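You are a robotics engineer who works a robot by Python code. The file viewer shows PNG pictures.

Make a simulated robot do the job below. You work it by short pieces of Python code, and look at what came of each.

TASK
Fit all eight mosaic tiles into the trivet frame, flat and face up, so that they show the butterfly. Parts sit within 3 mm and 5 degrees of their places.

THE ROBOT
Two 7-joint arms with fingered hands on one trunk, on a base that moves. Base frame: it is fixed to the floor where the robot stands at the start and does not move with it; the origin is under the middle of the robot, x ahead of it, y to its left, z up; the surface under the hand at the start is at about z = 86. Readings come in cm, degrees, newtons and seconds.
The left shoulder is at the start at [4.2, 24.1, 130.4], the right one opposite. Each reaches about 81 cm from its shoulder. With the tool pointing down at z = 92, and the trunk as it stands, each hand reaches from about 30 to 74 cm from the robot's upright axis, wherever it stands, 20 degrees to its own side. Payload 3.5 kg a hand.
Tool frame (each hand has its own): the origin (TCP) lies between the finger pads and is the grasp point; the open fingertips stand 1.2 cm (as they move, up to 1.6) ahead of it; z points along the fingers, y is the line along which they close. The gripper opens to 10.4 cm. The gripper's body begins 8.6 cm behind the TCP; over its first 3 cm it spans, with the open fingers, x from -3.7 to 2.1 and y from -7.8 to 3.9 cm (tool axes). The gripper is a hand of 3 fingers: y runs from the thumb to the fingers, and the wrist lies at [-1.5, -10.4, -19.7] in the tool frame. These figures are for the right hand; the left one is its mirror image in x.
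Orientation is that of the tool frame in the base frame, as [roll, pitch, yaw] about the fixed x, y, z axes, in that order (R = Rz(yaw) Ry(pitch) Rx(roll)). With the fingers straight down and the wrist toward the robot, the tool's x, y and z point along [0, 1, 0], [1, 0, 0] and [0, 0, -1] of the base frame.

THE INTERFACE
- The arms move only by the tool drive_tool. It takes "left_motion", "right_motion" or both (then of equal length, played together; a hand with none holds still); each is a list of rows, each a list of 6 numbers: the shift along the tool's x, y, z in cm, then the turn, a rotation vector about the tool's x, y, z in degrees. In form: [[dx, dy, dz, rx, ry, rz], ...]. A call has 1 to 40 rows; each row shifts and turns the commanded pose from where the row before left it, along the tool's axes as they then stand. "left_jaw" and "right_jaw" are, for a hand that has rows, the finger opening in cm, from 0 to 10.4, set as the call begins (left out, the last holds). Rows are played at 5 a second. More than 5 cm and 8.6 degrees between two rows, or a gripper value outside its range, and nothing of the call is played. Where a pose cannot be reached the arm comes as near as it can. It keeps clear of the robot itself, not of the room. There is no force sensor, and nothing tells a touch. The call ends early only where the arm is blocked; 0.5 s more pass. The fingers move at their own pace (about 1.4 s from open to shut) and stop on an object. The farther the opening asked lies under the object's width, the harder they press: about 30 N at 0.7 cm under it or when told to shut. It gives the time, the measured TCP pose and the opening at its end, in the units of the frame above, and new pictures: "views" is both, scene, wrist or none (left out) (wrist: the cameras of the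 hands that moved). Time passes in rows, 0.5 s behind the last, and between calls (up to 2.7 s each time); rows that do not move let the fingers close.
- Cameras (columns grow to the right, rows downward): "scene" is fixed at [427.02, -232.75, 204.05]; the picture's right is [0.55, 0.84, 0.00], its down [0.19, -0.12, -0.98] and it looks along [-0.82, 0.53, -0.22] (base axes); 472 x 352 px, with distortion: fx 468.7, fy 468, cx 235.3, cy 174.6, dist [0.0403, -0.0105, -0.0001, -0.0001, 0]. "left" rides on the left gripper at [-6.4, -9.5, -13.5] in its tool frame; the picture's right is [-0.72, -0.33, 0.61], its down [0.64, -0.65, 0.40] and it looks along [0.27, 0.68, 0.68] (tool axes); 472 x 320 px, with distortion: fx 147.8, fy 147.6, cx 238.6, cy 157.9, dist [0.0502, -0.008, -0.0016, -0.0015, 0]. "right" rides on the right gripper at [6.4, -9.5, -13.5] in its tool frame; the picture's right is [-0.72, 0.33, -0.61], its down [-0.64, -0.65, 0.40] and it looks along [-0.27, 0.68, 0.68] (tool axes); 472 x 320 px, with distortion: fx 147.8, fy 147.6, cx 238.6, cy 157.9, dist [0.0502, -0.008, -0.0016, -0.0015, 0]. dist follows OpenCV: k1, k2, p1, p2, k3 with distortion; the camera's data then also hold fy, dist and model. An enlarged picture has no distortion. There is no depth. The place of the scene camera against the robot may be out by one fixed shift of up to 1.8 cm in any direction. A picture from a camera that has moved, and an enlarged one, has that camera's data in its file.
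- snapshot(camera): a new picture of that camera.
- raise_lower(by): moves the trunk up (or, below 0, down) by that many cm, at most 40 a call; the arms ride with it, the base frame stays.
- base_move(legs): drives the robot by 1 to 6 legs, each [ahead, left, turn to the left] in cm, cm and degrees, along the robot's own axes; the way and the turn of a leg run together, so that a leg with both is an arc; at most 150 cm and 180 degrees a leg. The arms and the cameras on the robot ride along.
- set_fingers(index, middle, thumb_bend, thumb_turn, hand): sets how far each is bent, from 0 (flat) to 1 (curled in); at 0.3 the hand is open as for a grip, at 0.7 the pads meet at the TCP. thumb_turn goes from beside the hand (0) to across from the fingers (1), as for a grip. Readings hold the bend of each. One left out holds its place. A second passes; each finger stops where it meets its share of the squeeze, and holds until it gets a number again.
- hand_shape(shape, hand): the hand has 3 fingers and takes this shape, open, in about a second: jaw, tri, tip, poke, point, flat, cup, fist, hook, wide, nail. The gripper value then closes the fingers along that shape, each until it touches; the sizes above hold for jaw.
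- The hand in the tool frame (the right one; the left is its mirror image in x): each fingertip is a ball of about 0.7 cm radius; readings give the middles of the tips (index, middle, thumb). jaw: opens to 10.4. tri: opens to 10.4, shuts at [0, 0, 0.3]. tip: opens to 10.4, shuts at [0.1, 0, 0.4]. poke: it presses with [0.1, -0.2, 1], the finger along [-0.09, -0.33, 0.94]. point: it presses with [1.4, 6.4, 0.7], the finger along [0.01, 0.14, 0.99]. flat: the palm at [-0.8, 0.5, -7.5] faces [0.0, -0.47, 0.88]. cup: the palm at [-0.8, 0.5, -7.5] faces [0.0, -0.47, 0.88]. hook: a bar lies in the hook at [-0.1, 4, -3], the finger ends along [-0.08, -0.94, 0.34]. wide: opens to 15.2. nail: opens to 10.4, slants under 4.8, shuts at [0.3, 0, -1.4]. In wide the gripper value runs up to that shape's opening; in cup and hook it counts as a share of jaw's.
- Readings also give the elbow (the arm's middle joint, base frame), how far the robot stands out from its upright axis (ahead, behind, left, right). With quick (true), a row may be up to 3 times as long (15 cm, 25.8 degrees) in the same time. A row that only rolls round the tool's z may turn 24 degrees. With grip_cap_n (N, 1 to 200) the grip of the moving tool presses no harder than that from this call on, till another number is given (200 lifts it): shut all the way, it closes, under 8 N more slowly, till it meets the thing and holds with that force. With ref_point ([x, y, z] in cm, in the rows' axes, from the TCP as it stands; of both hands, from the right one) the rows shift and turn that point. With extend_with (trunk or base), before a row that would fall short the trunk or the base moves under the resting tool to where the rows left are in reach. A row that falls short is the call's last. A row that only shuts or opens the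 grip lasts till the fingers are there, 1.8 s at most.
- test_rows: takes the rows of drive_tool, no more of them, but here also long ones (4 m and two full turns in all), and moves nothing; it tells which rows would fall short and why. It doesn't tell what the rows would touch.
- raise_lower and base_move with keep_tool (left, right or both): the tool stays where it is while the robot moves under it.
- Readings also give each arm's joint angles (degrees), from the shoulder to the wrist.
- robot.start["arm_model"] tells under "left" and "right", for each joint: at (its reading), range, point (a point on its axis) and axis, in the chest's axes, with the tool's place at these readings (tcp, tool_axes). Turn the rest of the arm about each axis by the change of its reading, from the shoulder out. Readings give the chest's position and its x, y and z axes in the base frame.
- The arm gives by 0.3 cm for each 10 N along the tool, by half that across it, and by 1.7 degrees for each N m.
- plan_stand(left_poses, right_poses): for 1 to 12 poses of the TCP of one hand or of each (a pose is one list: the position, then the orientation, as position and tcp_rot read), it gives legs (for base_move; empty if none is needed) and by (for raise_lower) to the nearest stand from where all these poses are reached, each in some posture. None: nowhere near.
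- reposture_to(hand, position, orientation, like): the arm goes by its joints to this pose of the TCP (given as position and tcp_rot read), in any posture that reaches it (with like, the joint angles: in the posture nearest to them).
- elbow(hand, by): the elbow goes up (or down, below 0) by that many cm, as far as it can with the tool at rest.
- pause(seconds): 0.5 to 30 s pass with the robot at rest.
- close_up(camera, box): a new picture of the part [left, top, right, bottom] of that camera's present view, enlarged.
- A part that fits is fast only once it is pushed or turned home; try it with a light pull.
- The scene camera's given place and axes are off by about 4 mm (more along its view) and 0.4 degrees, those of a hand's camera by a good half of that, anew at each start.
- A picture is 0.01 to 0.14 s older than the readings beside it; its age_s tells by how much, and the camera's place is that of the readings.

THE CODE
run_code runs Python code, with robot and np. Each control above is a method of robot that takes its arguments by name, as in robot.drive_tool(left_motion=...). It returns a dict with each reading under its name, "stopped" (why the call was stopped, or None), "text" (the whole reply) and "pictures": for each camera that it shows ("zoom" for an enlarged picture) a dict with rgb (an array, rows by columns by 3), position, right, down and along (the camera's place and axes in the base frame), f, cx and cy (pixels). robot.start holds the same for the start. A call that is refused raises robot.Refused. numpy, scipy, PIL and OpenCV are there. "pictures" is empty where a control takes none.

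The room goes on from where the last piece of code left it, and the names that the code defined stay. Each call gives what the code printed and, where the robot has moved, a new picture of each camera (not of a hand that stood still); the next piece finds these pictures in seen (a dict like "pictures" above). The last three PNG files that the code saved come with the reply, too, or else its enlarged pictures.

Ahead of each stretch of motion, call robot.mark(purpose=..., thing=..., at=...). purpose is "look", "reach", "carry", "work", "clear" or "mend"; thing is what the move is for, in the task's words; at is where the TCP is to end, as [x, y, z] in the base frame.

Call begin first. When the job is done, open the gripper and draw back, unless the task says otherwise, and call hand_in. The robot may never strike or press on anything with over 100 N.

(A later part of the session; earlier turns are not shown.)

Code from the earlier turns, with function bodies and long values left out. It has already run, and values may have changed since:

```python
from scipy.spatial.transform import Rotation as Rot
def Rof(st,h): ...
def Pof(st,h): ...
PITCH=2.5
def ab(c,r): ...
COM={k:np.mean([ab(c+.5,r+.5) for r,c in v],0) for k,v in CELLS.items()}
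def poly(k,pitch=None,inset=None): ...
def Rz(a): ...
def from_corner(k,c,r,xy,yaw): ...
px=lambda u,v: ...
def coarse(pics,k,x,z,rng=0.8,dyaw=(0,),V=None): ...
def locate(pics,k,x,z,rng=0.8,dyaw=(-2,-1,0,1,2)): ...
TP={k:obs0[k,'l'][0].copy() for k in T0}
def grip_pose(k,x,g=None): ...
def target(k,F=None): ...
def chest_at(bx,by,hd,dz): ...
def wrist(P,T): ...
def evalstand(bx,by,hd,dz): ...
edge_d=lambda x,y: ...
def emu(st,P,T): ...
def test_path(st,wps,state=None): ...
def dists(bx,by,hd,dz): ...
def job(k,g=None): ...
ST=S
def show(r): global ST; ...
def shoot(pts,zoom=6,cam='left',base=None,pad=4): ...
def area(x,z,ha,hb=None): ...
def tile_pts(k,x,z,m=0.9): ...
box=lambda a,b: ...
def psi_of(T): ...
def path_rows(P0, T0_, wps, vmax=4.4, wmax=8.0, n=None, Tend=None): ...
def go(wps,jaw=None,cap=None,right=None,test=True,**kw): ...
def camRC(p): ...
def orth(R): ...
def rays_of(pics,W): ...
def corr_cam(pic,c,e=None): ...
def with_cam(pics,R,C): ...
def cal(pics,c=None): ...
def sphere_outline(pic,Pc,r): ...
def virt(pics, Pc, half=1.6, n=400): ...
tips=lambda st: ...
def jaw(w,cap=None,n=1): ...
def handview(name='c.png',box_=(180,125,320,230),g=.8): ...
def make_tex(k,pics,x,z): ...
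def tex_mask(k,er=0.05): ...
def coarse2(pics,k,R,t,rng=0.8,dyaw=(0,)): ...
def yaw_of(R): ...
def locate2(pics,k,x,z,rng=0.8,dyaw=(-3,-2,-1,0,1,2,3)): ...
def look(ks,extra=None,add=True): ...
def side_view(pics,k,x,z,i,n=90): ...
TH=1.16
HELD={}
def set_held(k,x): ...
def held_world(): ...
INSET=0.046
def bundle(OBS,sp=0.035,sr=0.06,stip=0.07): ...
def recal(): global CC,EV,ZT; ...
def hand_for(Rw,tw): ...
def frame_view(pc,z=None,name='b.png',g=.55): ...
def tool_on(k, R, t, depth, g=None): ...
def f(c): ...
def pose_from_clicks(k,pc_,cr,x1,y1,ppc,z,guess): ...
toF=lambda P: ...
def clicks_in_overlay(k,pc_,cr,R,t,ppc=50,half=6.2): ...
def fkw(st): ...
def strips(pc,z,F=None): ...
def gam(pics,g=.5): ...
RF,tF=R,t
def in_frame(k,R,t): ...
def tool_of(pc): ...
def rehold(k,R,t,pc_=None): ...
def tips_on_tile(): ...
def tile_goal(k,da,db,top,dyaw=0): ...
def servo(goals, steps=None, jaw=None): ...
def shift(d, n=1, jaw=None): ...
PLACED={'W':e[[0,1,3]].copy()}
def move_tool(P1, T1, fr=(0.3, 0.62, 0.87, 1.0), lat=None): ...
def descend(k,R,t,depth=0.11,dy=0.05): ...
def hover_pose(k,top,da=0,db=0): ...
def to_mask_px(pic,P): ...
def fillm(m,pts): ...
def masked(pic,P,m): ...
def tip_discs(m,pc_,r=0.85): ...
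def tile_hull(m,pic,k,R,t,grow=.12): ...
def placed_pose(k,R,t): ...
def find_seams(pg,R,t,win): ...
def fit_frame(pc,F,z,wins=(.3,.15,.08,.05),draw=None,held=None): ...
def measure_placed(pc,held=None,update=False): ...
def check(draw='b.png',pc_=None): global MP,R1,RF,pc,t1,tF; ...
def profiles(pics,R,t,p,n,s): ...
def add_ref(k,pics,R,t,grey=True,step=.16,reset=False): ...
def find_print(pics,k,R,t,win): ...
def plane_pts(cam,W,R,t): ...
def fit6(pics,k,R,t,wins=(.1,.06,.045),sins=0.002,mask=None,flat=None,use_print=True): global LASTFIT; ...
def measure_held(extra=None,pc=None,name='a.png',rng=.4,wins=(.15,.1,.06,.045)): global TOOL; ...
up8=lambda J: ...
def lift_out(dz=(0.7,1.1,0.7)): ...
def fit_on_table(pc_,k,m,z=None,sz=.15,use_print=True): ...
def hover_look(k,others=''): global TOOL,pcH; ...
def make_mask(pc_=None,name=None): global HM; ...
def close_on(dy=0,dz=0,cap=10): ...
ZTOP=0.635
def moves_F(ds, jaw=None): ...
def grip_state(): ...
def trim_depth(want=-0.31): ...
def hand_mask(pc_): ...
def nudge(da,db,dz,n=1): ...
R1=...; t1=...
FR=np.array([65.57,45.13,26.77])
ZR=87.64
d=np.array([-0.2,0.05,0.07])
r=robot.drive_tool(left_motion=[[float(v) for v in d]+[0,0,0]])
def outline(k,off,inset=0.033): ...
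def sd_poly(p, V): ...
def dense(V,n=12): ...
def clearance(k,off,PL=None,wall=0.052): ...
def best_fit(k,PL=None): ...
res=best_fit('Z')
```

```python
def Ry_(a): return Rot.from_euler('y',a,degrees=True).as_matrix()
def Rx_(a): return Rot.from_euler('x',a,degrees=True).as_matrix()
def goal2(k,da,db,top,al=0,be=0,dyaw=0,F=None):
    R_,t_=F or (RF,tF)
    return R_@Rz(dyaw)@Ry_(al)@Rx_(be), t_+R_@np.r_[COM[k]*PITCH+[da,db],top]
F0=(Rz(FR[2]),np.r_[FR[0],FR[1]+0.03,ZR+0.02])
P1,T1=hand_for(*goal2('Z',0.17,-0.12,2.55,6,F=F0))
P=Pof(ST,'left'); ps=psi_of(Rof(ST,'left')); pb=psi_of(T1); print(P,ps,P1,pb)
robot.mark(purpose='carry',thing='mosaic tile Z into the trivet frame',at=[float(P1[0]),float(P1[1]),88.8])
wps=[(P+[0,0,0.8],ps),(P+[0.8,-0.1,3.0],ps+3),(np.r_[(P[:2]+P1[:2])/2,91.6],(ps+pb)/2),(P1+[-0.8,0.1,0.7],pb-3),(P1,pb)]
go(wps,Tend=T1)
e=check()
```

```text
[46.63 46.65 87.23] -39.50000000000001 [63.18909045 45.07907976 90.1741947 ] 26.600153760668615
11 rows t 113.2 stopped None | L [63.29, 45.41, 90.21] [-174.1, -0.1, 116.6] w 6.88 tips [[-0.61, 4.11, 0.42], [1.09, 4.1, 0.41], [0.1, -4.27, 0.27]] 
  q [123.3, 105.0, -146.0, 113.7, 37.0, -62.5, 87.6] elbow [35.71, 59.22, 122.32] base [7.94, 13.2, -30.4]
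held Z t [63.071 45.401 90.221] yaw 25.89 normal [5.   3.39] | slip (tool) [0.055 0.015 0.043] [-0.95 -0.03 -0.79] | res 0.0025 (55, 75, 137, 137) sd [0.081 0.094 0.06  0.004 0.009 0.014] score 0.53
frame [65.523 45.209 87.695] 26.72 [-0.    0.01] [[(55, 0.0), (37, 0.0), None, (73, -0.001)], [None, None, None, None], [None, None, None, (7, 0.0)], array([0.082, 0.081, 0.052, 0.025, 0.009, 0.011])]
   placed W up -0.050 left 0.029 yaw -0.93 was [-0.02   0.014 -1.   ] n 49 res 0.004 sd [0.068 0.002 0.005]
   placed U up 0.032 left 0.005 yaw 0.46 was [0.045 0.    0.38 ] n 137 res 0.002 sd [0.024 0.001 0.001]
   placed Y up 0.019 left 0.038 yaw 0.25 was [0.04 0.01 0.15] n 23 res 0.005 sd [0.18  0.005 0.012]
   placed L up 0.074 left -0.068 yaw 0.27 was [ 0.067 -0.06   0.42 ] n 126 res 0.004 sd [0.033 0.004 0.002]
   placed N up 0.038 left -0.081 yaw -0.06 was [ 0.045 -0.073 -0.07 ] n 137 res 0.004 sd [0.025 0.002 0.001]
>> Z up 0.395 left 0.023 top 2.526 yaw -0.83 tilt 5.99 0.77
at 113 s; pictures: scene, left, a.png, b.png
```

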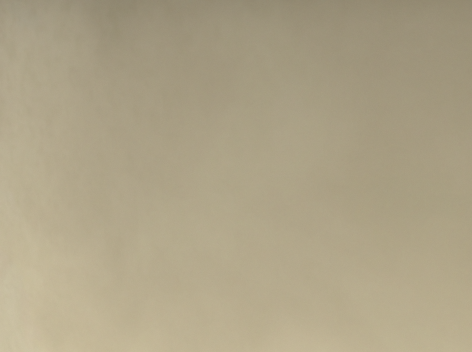

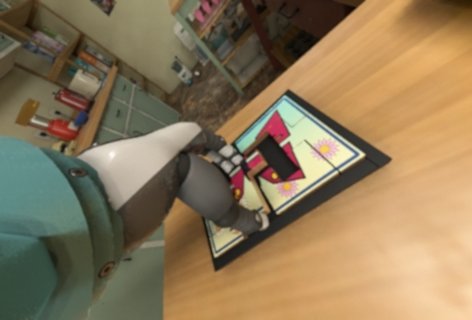

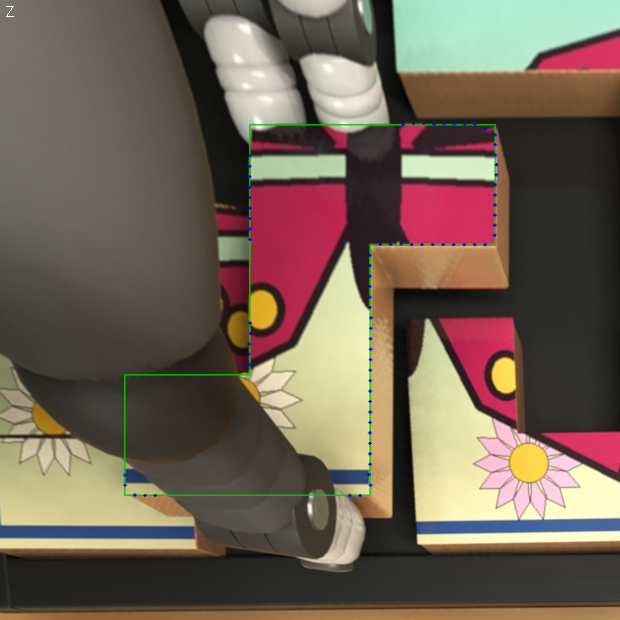

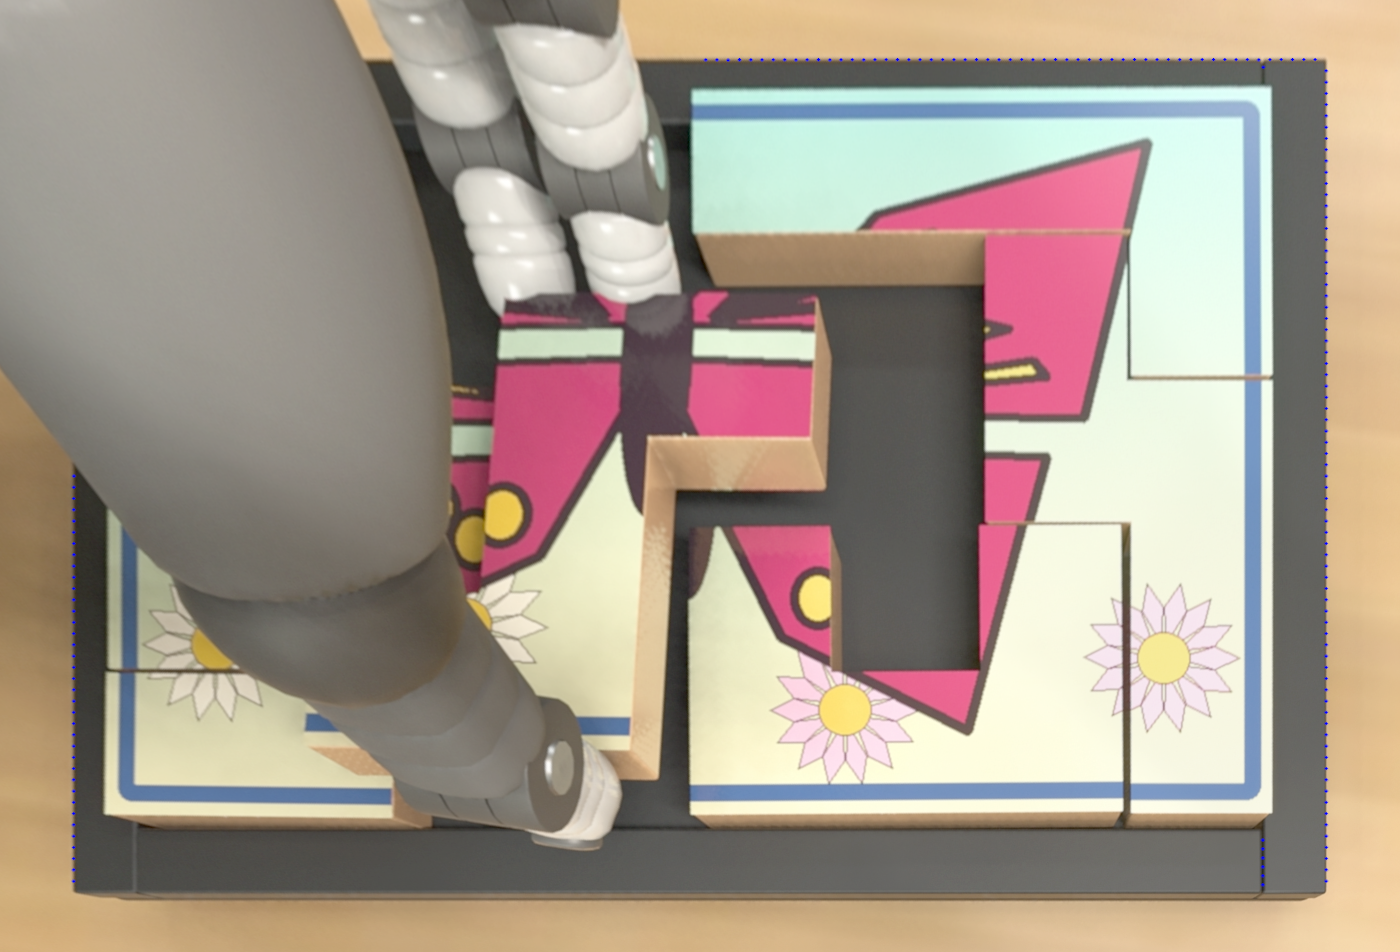

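```python
def low_state():
    k=HELD['k']; V=poly(k,inset=0.033); Q=(t1+np.c_[V,np.full(len(V),-TH)]@R1.T-tF)@RF; N_=V+COM[k]*PITCH
    for q,n in zip(Q,N_): print('   corner col %.0f row %.0f: up %+.3f left %+.3f  over tile tops %+.2f'%(4-n[1]/2.5,2.5-n[0]/2.5,q[0]-n[0],q[1]-n[1],q[2]-ZTOP))
low_state()
servo([goal2('Z',0.33,-0.15,2.35,6,0.5),goal2('Z',0.32,-0.15,2.03,6,0.5)],steps=[1,1])
e=check(); low_state()
```

```text
corner col 5 row 2: up +0.206 left -0.045  over tile tops +0.40
   corner col 3 row 2: up +0.269 left -0.046  over tile tops +0.33
   corner col 3 row 4: up +0.297 left +0.026  over tile tops +0.85
   corner col 2 row 4: up +0.329 left +0.025  over tile tops +0.82
   corner col 2 row 5: up +0.343 left +0.060  over tile tops +1.07
   corner col 4 row 5: up +0.279 left +0.061  over tile tops +1.14
   corner col 4 row 3: up +0.251 left -0.010  over tile tops +0.62
   corner col 5 row 3: up +0.219 left -0.010  over tile tops +0.66
2 rows [-0.18 -0.02  0.5   0.01  1.27 -0.82] t 114.0 stopped None | L [63.24, 45.0, 89.77] [-174.2, -1.6, 117.4] w 6.87 tips [[-0.61, 4.11, 0.42], [1.09, 4.1, 0.41], [0.01, -4.31, 0.35]] 
  q [121.9, 101.1, -147.9, 112.9, 36.7, -62.5, 92.2] elbow [36.94, 58.58, 123.53] base [7.94, 13.2, -30.4]
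held Z t [63.124 45.123 89.642] yaw 27.7 normal [5.55 2.3 ] | slip (tool) [-0.062 -0.017 -0.013] [-0.16  0.01  0.79] | res 0.0021 (57, 78, 139, 139) sd [0.081 0.097 0.061 0.004 0.01  0.015] score 0.53
frame [65.555 45.195 87.581] 26.72 [ 0.02 -0.  ] [[(55, -0.0), (37, -0.0), None, (73, -0.001)], [None, None, None, None], [None, None, None, (7, 0.0)], array([0.081, 0.081, 0.051, 0.025, 0.01 , 0.012])]
   placed W up -0.037 left 0.028 yaw -0.93 was [-0.02   0.014 -1.   ] n 48 res 0.004 sd [0.074 0.002 0.005]
   placed U up 0.044 left 0.003 yaw 0.45 was [0.045 0.    0.38 ] n 114 res 0.002 sd [0.025 0.001 0.002]
   placed Y up 0.031 left 0.033 yaw 0.18 was [0.04 0.01 0.15] n 24 res 0.005 sd [0.171 0.005 0.011]
   placed L up 0.076 left -0.068 yaw 0.23 was [ 0.067 -0.06   0.42 ] n 124 res 0.005 sd [0.034 0.004 0.002]
   placed N up 0.049 left -0.082 yaw -0.05 was [ 0.045 -0.073 -0.07 ] n 137 res 0.003 sd [0.025 0.002 0.001]
>> Z up 0.296 left -0.221 top 2.060 yaw 0.98 tilt 5.97 -0.43
   corner col 5 row 2: up +0.214 left -0.149  over tile tops -0.15
   corner col 3 row 2: up +0.135 left -0.149  over tile tops -0.10
   corner col 3 row 4: up +0.162 left -0.234  over tile tops +0.42
   corner col 2 row 4: up +0.122 left -0.235  over tile tops +0.44
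   corner col 2 row 5: up +0.136 left -0.276  over tile tops +0.69
   corner col 4 row 5: up +0.215 left -0.275  over tile tops +0.65
   corner col 4 row 3: up +0.187 left -0.190  over tile tops +0.13
   corner col 5 row 3: up +0.228 left -0.190  over tile tops +0.10
at 114 s; pictures: scene, left, a.png, b.png
```

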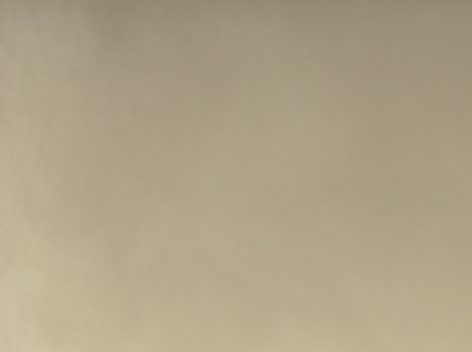

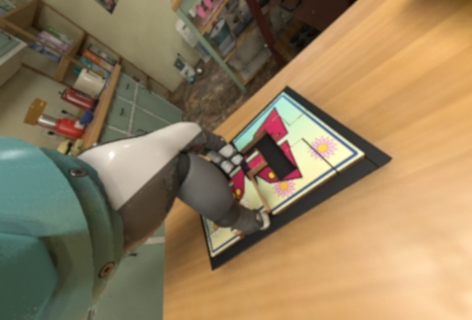

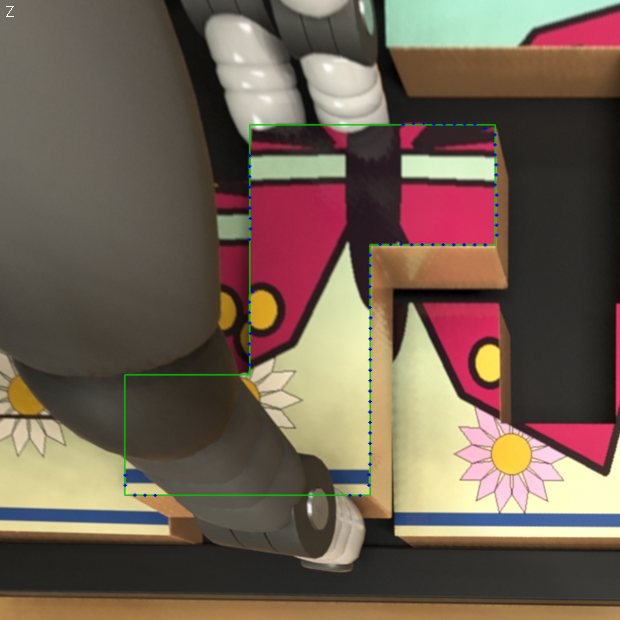

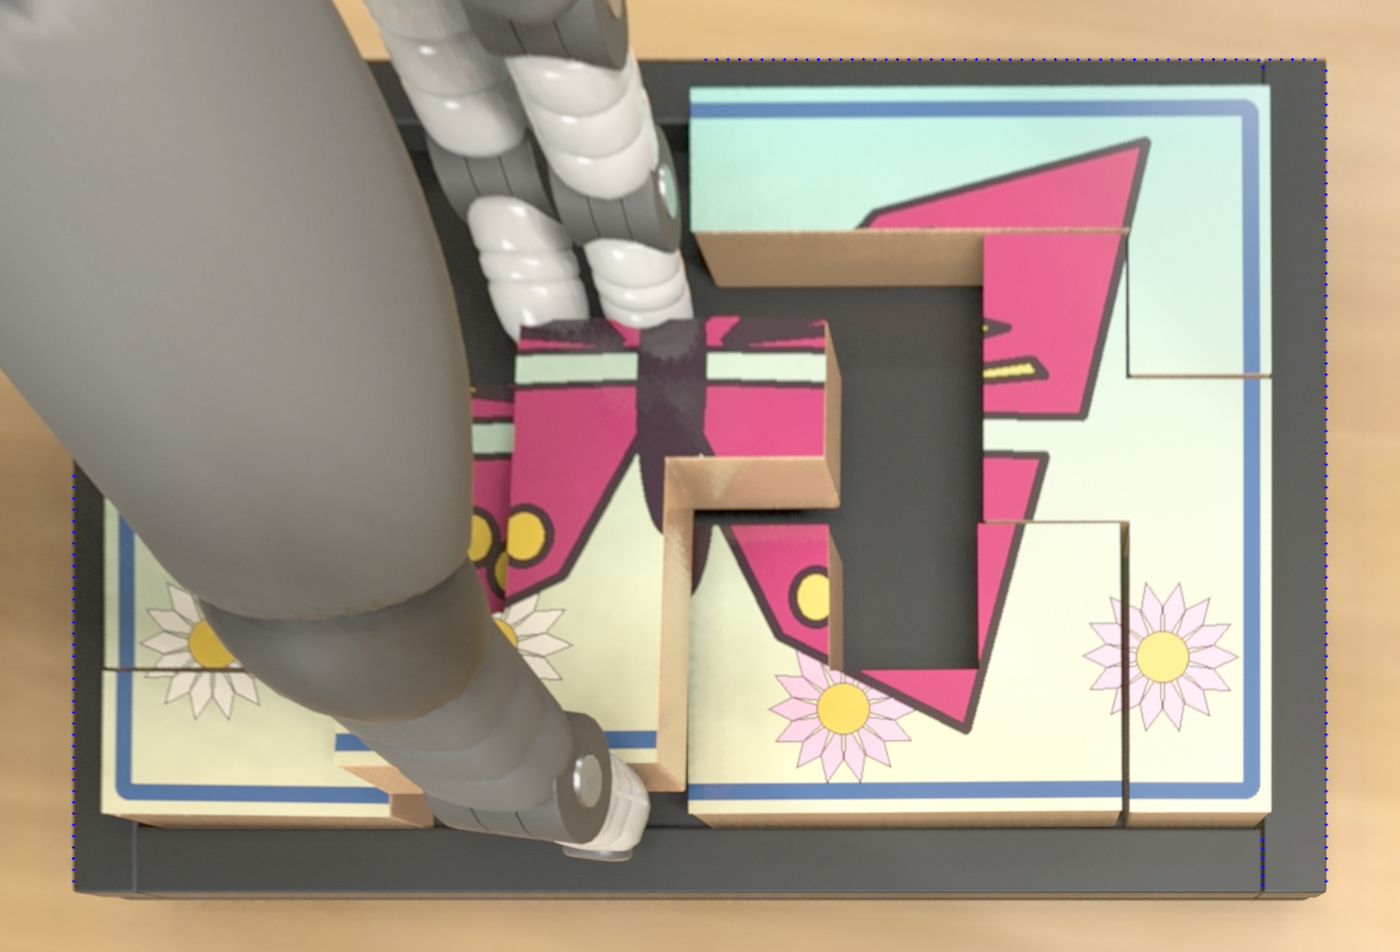

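```python
servo([goal2('Z',0.28,-0.12,1.98,6,0.43,0.75),goal2('Z',0.28,0.08,1.96,6,0.43,0.45),goal2('Z',0.27,0.08,1.82,6,0.43,0.45)],steps=[1,1,1])
e=check(); low_state()
```

```text
3 rows [ 0.29  0.    0.25  0.01 -0.05  0.53] t 115.0 stopped None | L [63.23, 45.35, 89.53] [-174.4, -1.6, 116.9] w 6.87 tips [[-0.61, 4.11, 0.42], [1.09, 4.1, 0.41], [0.01, -4.31, 0.35]] 
  q [118.3, 100.3, -146.2, 112.4, 36.2, -60.5, 93.1] elbow [37.25, 58.87, 123.78] base [7.94, 13.2, -30.4]
held Z t [63.099 45.473 89.469] yaw 27.18 normal [5.48 2.39] | slip (tool) [-0.008 -0.006 -0.009] [-0.14  0.06 -0.02] | res 0.0022 (49, 77, 138, 139) sd [0.084 0.108 0.064 0.005 0.011 0.017] score 0.55
frame [65.656 45.258 87.645] 26.74 [ 0.01 -0.  ] [[(56, 0.0), (37, 0.0), None, (73, -0.001)], [None, None, None, None], [None, None, None, (7, -0.0)], array([0.08 , 0.08 , 0.052, 0.025, 0.009, 0.011])]
   placed W up -0.048 left 0.063 yaw -0.24 was [-0.02   0.014 -1.   ] n 46 res 0.005 sd [0.079 0.002 0.006]
   placed U up 0.038 left -0.000 yaw 0.46 was [0.045 0.    0.38 ] n 129 res 0.002 sd [0.025 0.001 0.002]
   placed Y up 0.024 left 0.035 yaw 0.23 was [0.04 0.01 0.15] n 23 res 0.005 sd [0.183 0.005 0.012]
   placed L up 0.074 left -0.069 yaw 0.24 was [ 0.067 -0.06   0.42 ] n 126 res 0.005 sd [0.035 0.004 0.002]
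   placed N up 0.043 left -0.083 yaw -0.04 was [ 0.045 -0.073 -0.07 ] n 137 res 0.003 sd [0.024 0.002 0.001]
>> Z up 0.312 left 0.093 top 1.824 yaw 0.43 tilt 5.97 -0.33
   corner col 5 row 2: up +0.197 left +0.127  over tile tops -0.38
   corner col 3 row 2: up +0.163 left +0.127  over tile tops -0.34
   corner col 3 row 4: up +0.190 left +0.090  over tile tops +0.18
   corner col 2 row 4: up +0.173 left +0.089  over tile tops +0.19
   corner col 2 row 5: up +0.186 left +0.071  over tile tops +0.45
   corner col 4 row 5: up +0.220 left +0.071  over tile tops +0.41
   corner col 4 row 3: up +0.193 left +0.109  over tile tops -0.11
   corner col 5 row 3: up +0.210 left +0.109  over tile tops -0.12
at 115 s; pictures: scene, left, a.png, b.png
```

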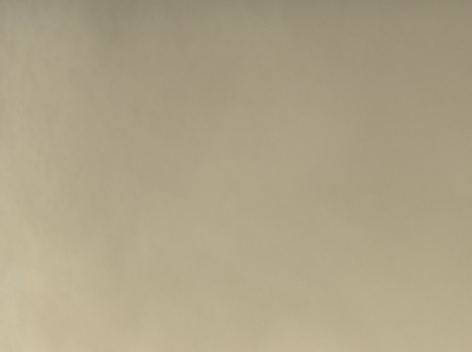

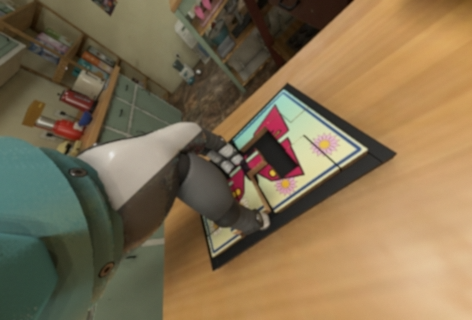

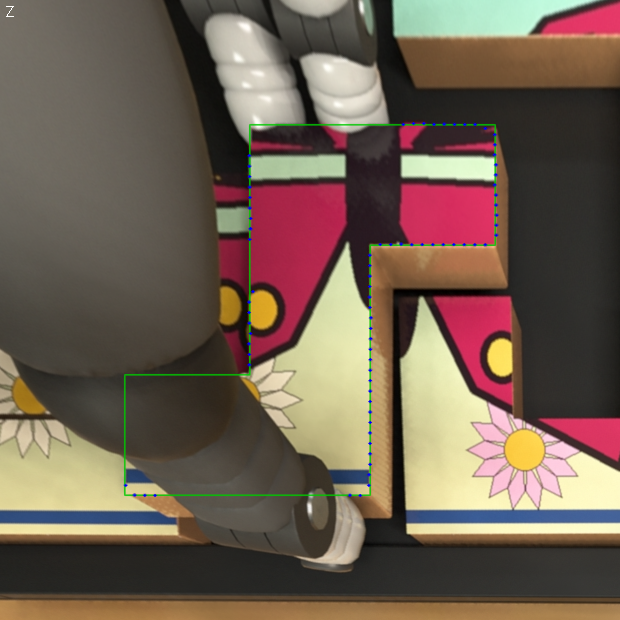

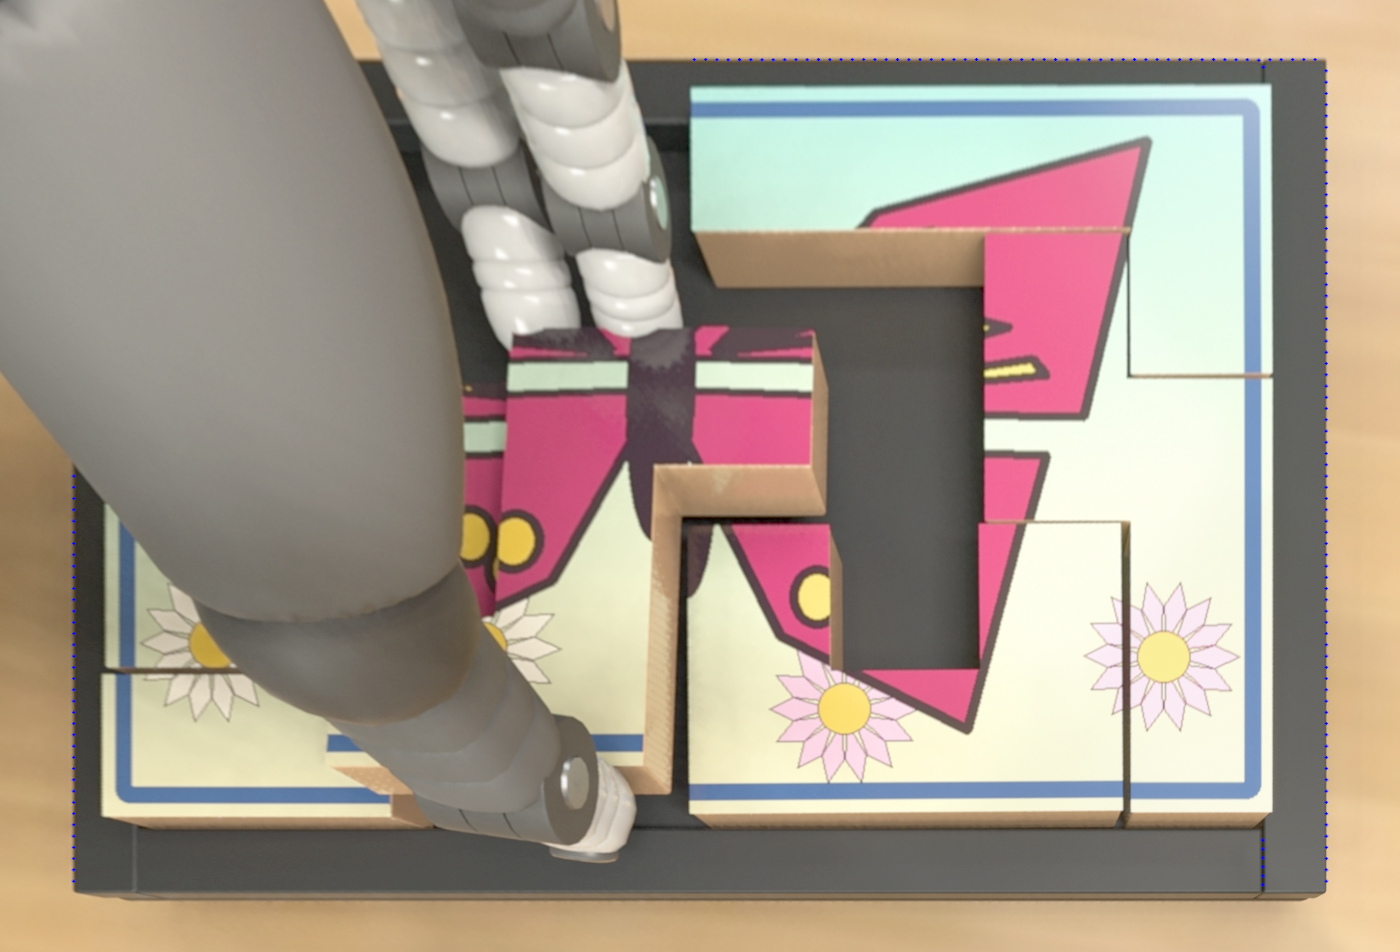

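```python
servo([goal2('Z',0.22,0.07,1.77,5.97,0.33,0.43),goal2('Z',0.055,0.06,1.76,5.97,0.33,0.43),goal2('Z',0.055,0.06,1.6,5.97,0.33,0.43)],steps=[1,1,1])
e=check(); low_state()
```

```text
3 rows [-0.04 -0.23  0.25 -0.   -0.04  0.  ] t 115.9 stopped None | L [62.81, 45.16, 89.29] [-174.3, -1.5, 117.0] w 6.88 tips [[-0.61, 4.11, 0.42], [1.09, 4.1, 0.41], [0.01, -4.31, 0.35]] 
  q [111.5, 98.9, -141.1, 113.0, 36.0, -59.6, 95.7] elbow [37.57, 58.69, 124.7] base [7.94, 13.2, -30.4]
held Z t [62.749 45.14  89.283] yaw 27.3 normal [5.44 2.66] | slip (tool) [ 0.004 -0.    -0.009] [-0.19  0.02 -0.06] | res 0.0022 (47, 78, 138, 138) sd [0.086 0.109 0.065 0.005 0.012 0.018] score 0.55
frame [65.573 45.09  87.605] 26.88 [-0.    0.01] [[(56, -0.0), (36, 0.0), None, (73, -0.001)], [None, None, None, None], [None, None, None, (6, 0.0)], array([0.08 , 0.08 , 0.053, 0.026, 0.01 , 0.011])]
   placed W up -0.040 left 0.077 yaw -0.02 was [-0.02   0.014 -1.   ] n 43 res 0.005 sd [0.09  0.003 0.006]
   placed U up 0.023 left 0.006 yaw 0.64 was [0.045 0.    0.38 ] n 108 res 0.002 sd [0.025 0.001 0.002]
   placed Y up 0.033 left 0.035 yaw 0.19 was [0.04 0.01 0.15] n 21 res 0.005 sd [0.211 0.005 0.014]
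   placed L up 0.076 left -0.068 yaw 0.26 was [ 0.067 -0.06   0.42 ] n 127 res 0.005 sd [0.035 0.004 0.002]
   placed N up 0.046 left -0.081 yaw -0.05 was [ 0.045 -0.073 -0.07 ] n 138 res 0.003 sd [0.025 0.002 0.001]
>> Z up 0.004 left 0.071 top 1.678 yaw 0.41 tilt 6.05 -0.10
   corner col 5 row 2: up -0.114 left +0.100  over tile tops -0.51
   corner col 3 row 2: up -0.148 left +0.100  over tile tops -0.50
   corner col 3 row 4: up -0.120 left +0.064  over tile tops +0.03
   corner col 2 row 4: up -0.138 left +0.064  over tile tops +0.03
   corner col 2 row 5: up -0.124 left +0.046  over tile tops +0.29
   corner col 4 row 5: up -0.090 left +0.046  over tile tops +0.28
   corner col 4 row 3: up -0.118 left +0.082  over tile tops -0.25
   corner col 5 row 3: up -0.100 left +0.082  over tile tops -0.26
at 116 s; pictures: scene, a.png, b.png
```

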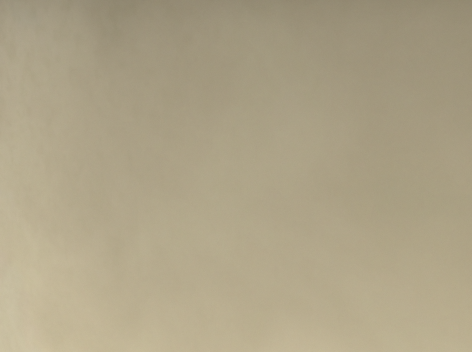

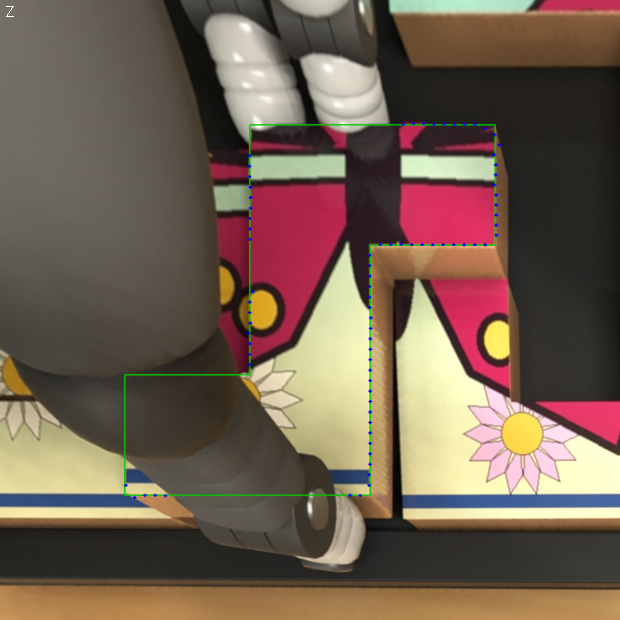

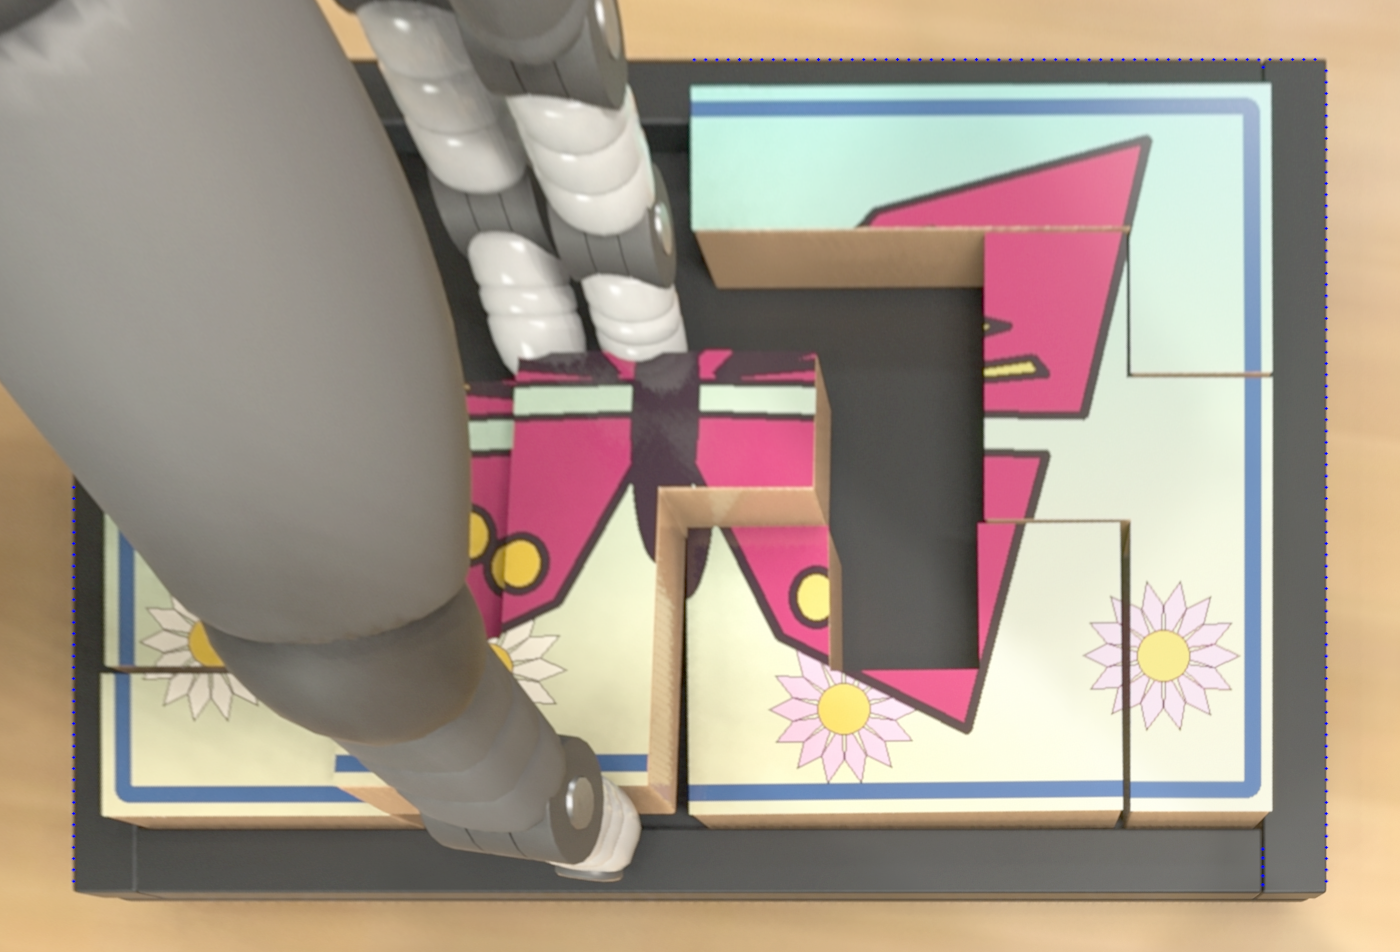

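```python
servo([goal2('Z',0.05,0.055,1.5,5,0.1,0.35),goal2('Z',0.02,0.045,1.40,2.8,0,0.3),goal2('Z',-0.01,0.04,1.32,0.6,0,0.25)],steps=[1,1,1])
e=check(); low_state()
```

```text
3 rows [-0.04  0.02  0.34 -5.46 -0.12  0.02] t 116.8 stopped None | L [63.05, 45.14, 88.84] [-179.4, -1.2, 117.0] w 6.88 tips [[-0.61, 4.11, 0.42], [1.09, 4.1, 0.41], [0.01, -4.31, 0.35]] 
  q [102.6, 96.9, -137.5, 115.4, 26.5, -59.8, 106.2] elbow [38.6, 58.42, 125.31] base [7.94, 13.2, -30.4]
held Z t [62.738 45.121 88.857] yaw 27.21 normal [1.01 0.23] | slip (tool) [ 0.002 -0.004 -0.005] [0.36 0.06 0.01] | res 0.0023 (47, 78, 138, 139) sd [0.082 0.095 0.069 0.005 0.011 0.014] score 0.55
frame [65.56  45.143 87.611] 26.82 [ 0.02 -0.01] [[(56, -0.0), (37, -0.0), None, (73, -0.001)], [None, None, None, None], [None, None, None, (6, 0.0)], array([0.076, 0.077, 0.055, 0.028, 0.011, 0.01 ])]
   placed W up -0.043 left 0.072 yaw -0.08 was [-0.02   0.014 -1.   ] n 45 res 0.004 sd [0.083 0.002 0.006]
   placed U up 0.021 left 0.000 yaw 0.64 was [0.045 0.    0.38 ] n 100 res 0.002 sd [0.027 0.002 0.002]
   placed Y up 0.029 left 0.030 yaw 0.15 was [0.04 0.01 0.15] n 24 res 0.005 sd [0.178 0.005 0.012]
   placed L up 0.075 left -0.069 yaw 0.21 was [ 0.067 -0.06   0.42 ] n 126 res 0.006 sd [0.038 0.005 0.002]
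   placed N up 0.044 left -0.083 yaw -0.05 was [ 0.045 -0.073 -0.07 ] n 137 res 0.003 sd [0.025 0.003 0.001]
>> Z up -0.029 left 0.004 top 1.244 yaw 0.39 tilt 0.98 -0.24
   corner col 5 row 2: up -0.025 left +0.034  over tile tops -0.63
   corner col 3 row 2: up -0.058 left +0.034  over tile tops -0.61
   corner col 3 row 4: up -0.057 left -0.000  over tile tops -0.52
   corner col 2 row 4: up -0.074 left -0.000  over tile tops -0.51
   corner col 2 row 5: up -0.074 left -0.017  over tile tops -0.47
   corner col 4 row 5: up -0.040 left -0.017  over tile tops -0.49
   corner col 4 row 3: up -0.041 left +0.017  over tile tops -0.58
   corner col 5 row 3: up -0.024 left +0.018  over tile tops -0.59
at 117 s; pictures: scene, left, a.png, b.png
```

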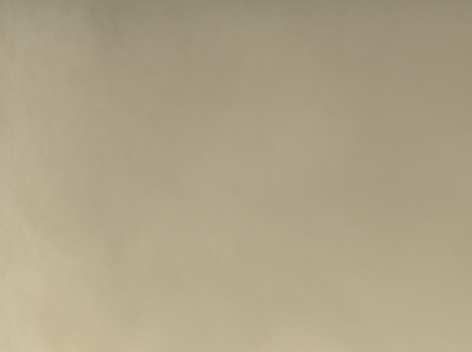

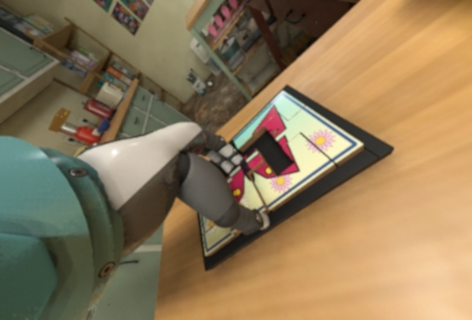

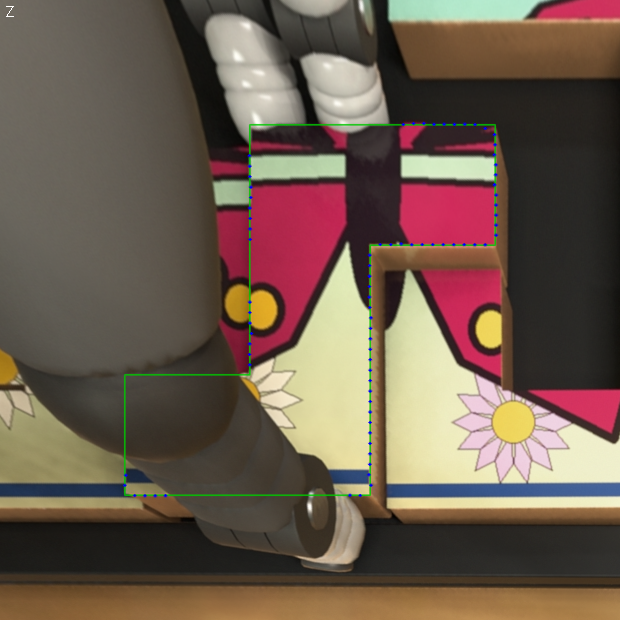

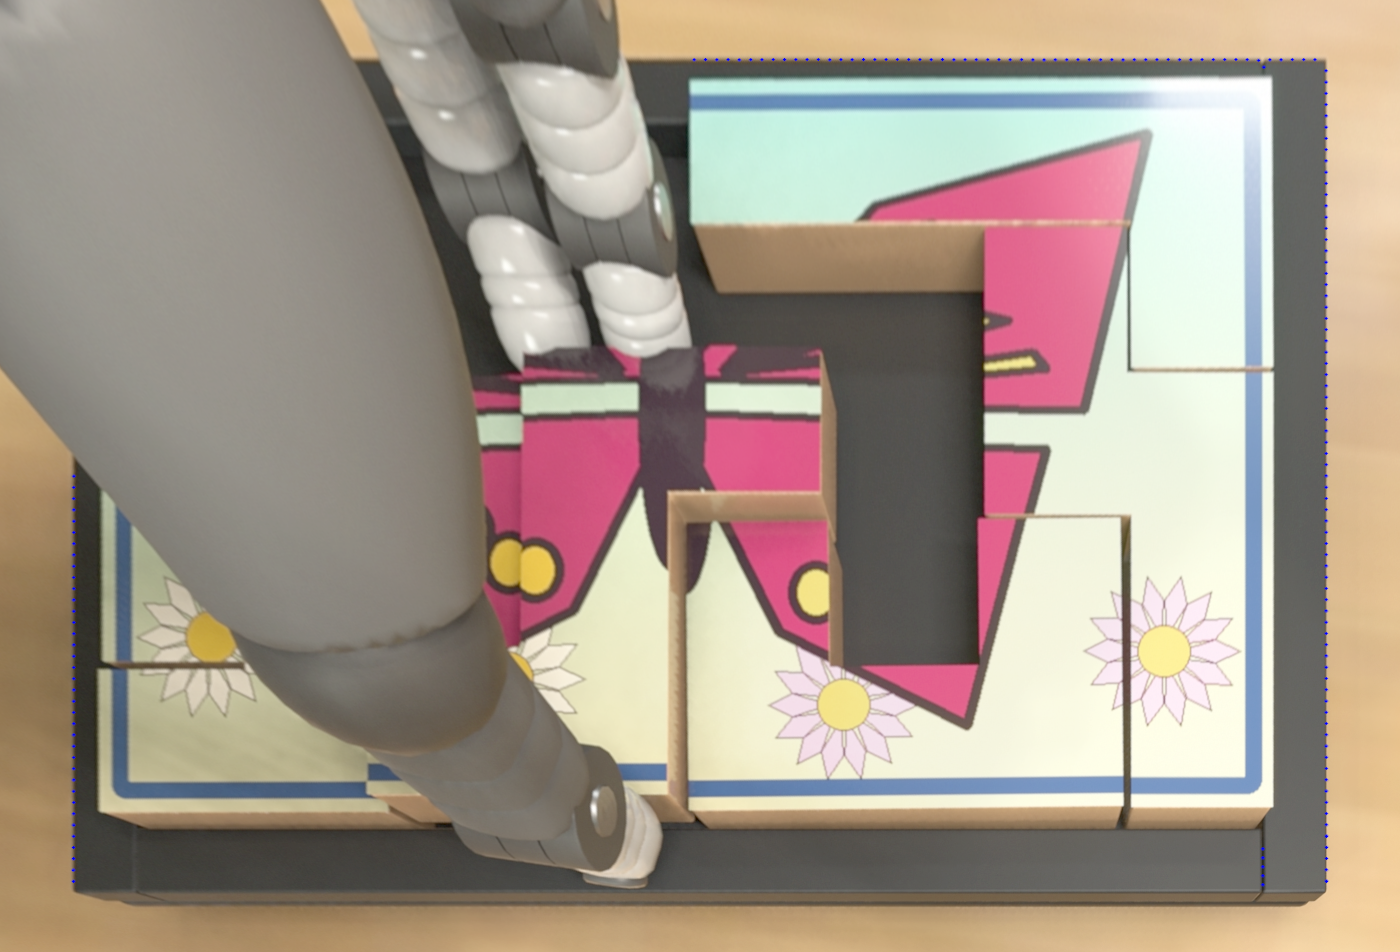

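```python
P=Pof(ST,'left'); robot.mark(purpose='clear',thing='let go of mosaic tile Z',at=[float(v) for v in P])
moves_F([(0.02,0.03,-0.02)],jaw=8.1)
HELD['t']=HELD['t']+[0,0,.58]
e=check(); low_state()
```

```text
t 118.0 stopped None | L [63.06, 45.14, 88.88] [-179.4, -1.2, 117.0] w 7.98 tips [[-0.53, 4.82, 0.35], [1.16, 4.66, 0.46], [-0.03, -4.97, 0.31]] 
  q [102.7, 96.9, -137.4, 115.4, 26.6, -59.9, 106.0] elbow [38.6, 58.42, 125.31] base [7.94, 13.2, -30.4]
held Z t [62.713 45.098 88.311] yaw 27.19 normal [ 0.31 -0.12] | slip (tool) [ 0.013 -0.006  0.03 ] [-0.   -0.82 -0.01] | res 0.0024 (53, 103, 158, 159) sd [0.074 0.089 0.058 0.005 0.01  0.014] score 0.48
frame [65.554 45.139 87.615] 26.83 [ 0.02 -0.  ] [[(56, -0.0), (37, -0.0), None, (73, -0.0)], [None, None, None, None], [None, None, None, (5, 0.0)], array([0.076, 0.077, 0.056, 0.027, 0.011, 0.01 ])]
   placed W up -0.037 left 0.071 yaw 0.01 was [-0.02   0.014 -1.   ] n 48 res 0.006 sd [0.056 0.002 0.005]
   placed U up 0.020 left -0.000 yaw 0.64 was [0.045 0.    0.38 ] n 97 res 0.002 sd [0.027 0.002 0.002]
   placed Y up 0.032 left 0.031 yaw 0.16 was [0.04 0.01 0.15] n 24 res 0.005 sd [0.175 0.005 0.012]
   placed L up 0.075 left -0.071 yaw 0.21 was [ 0.067 -0.06   0.42 ] n 126 res 0.007 sd [0.038 0.005 0.002]
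   placed N up 0.044 left -0.085 yaw -0.06 was [ 0.045 -0.073 -0.07 ] n 137 res 0.003 sd [0.025 0.003 0.001]
>> Z up -0.054 left -0.004 top 0.694 yaw 0.36 tilt 0.20 -0.24
   corner col 5 row 2: up -0.035 left +0.024  over tile tops -1.13
   corner col 3 row 2: up -0.066 left +0.024  over tile tops -1.11
   corner col 3 row 4: up -0.066 left -0.007  over tile tops -1.09
   corner col 2 row 4: up -0.081 left -0.007  over tile tops -1.08
   corner col 2 row 5: up -0.081 left -0.023  over tile tops -1.07
   corner col 4 row 5: up -0.050 left -0.023  over tile tops -1.09
   corner col 4 row 3: up -0.050 left +0.009  over tile tops -1.11
   corner col 5 row 3: up -0.035 left +0.009  over tile tops -1.12
at 118 s; pictures: scene, left, a.png, b.png
```

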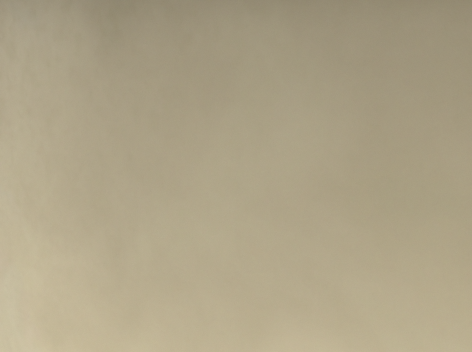

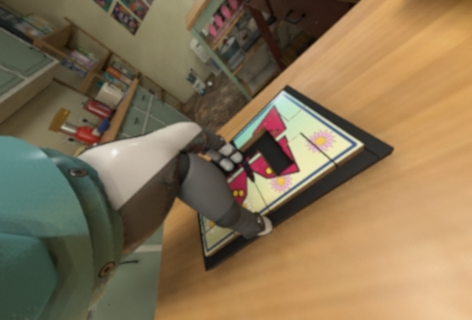

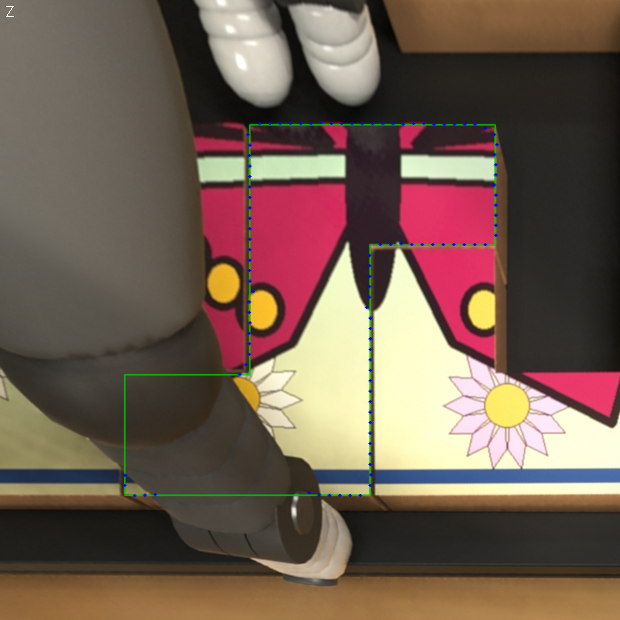

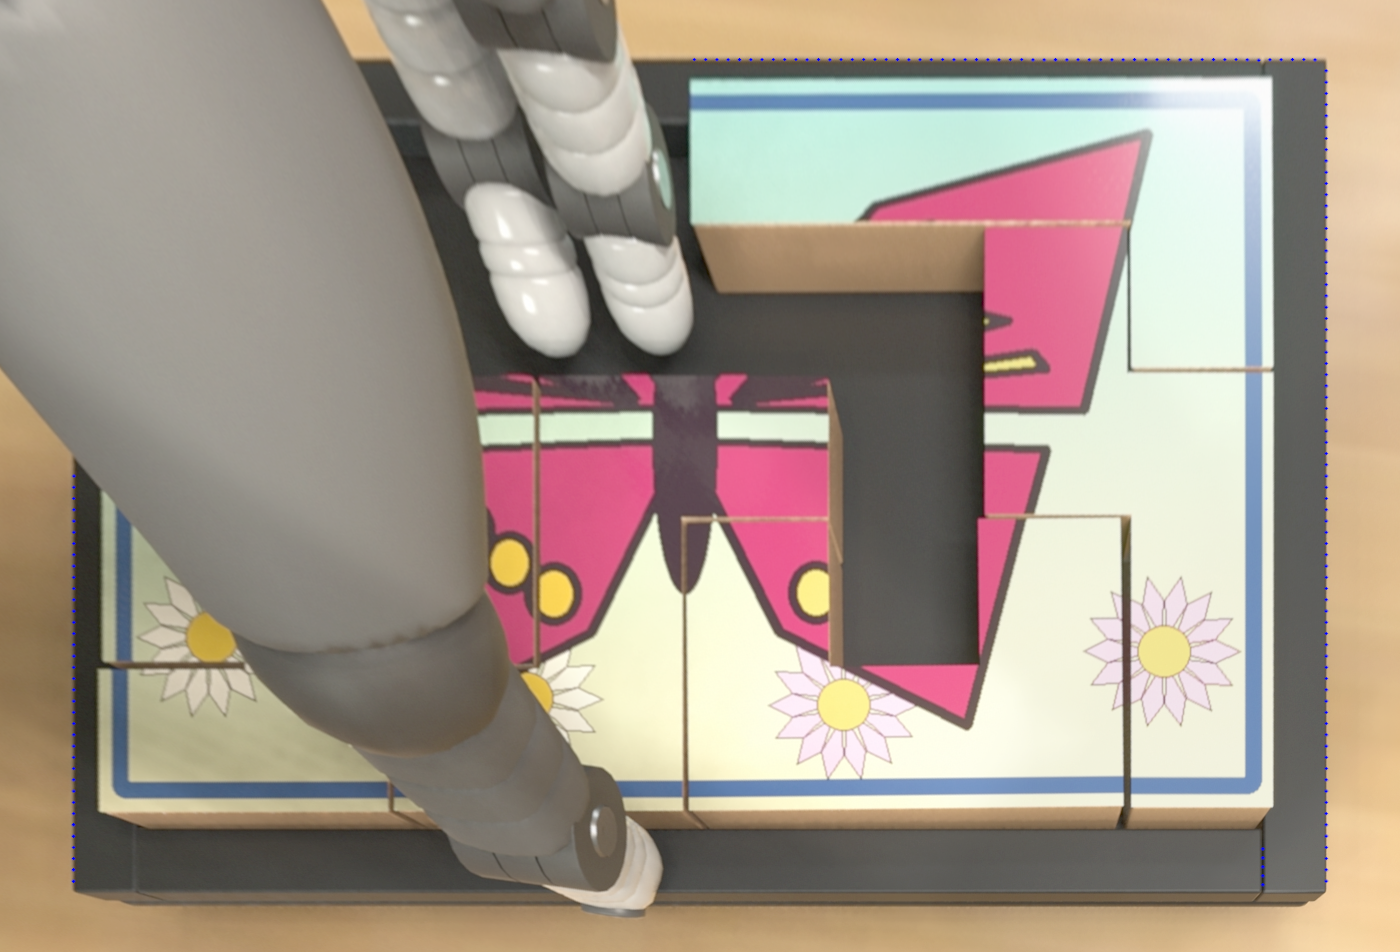

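```python
PLACED.update(W=np.array([-0.037,0.071,0.0]),U=np.array([0.02,0.0,0.64]),Y=np.array([0.032,0.031,0.16]),L=np.array([0.075,-0.07,0.25]),N=np.array([0.044,-0.082,-0.06]),Z=np.array([-0.04,0.0,0.36]))
a,pa=grip_pose('V',TP['V']); print(a,pa)
lift_out((0.6,1.0))
robot.mark(purpose='reach',thing='mosaic tile V',at=[float(a[0]),float(a[1]),87.35])
P=Pof(ST,'left'); ps=psi_of(Rof(ST,'left')); print(P,ps)
go([(P+[-1.2,-3,1.6],ps-0.5),(np.r_[56.5,26,92.6],(ps+pa)/2),(np.r_[a+[0,2.0],91.2],pa),(np.r_[a,90.0],pa)],jaw=3.5)
R,t=hover_look('V')
```

```text
[54.98306024  8.47602097] 20.46849310920058
t 118.8 stopped None | L [63.0, 45.26, 90.58] [-179.4, -1.3, 117.0] w 8.03 tips [[-0.53, 4.82, 0.35], [1.16, 4.66, 0.46], [-0.03, -4.97, 0.31]] 
  q [102.1, 99.0, -133.6, 116.9, 28.6, -61.5, 102.3] elbow [37.28, 58.82, 125.48] base [7.94, 13.2, -30.4]
[63.   45.26 90.58] 27.013612897498255
11 rows t 121.5 stopped None | L [54.74, 8.52, 89.9] [179.5, -0.3, 110.4] w 3.48 tips [[-0.54, 2.36, 0.48], [1.12, 2.52, 0.45], [-0.02, -2.63, 0.33]] 
  q [82.8, 30.9, -113.5, 111.8, 44.3, -96.5, 141.6] elbow [53.9, 29.81, 121.58] base [7.94, 13.2, -30.4]
V [54.132  7.112 87.341] 21.21 res 0.0027 (91, 109, 297, 299) sd z 0.008 inset 0.047
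  tips in tile frame [[3.65, 0.37, 2.08], [3.83, 2.03, 2.12], [-1.34, 0.97, 2.19]]
at 121 s; pictures: scene, left, a.png
```

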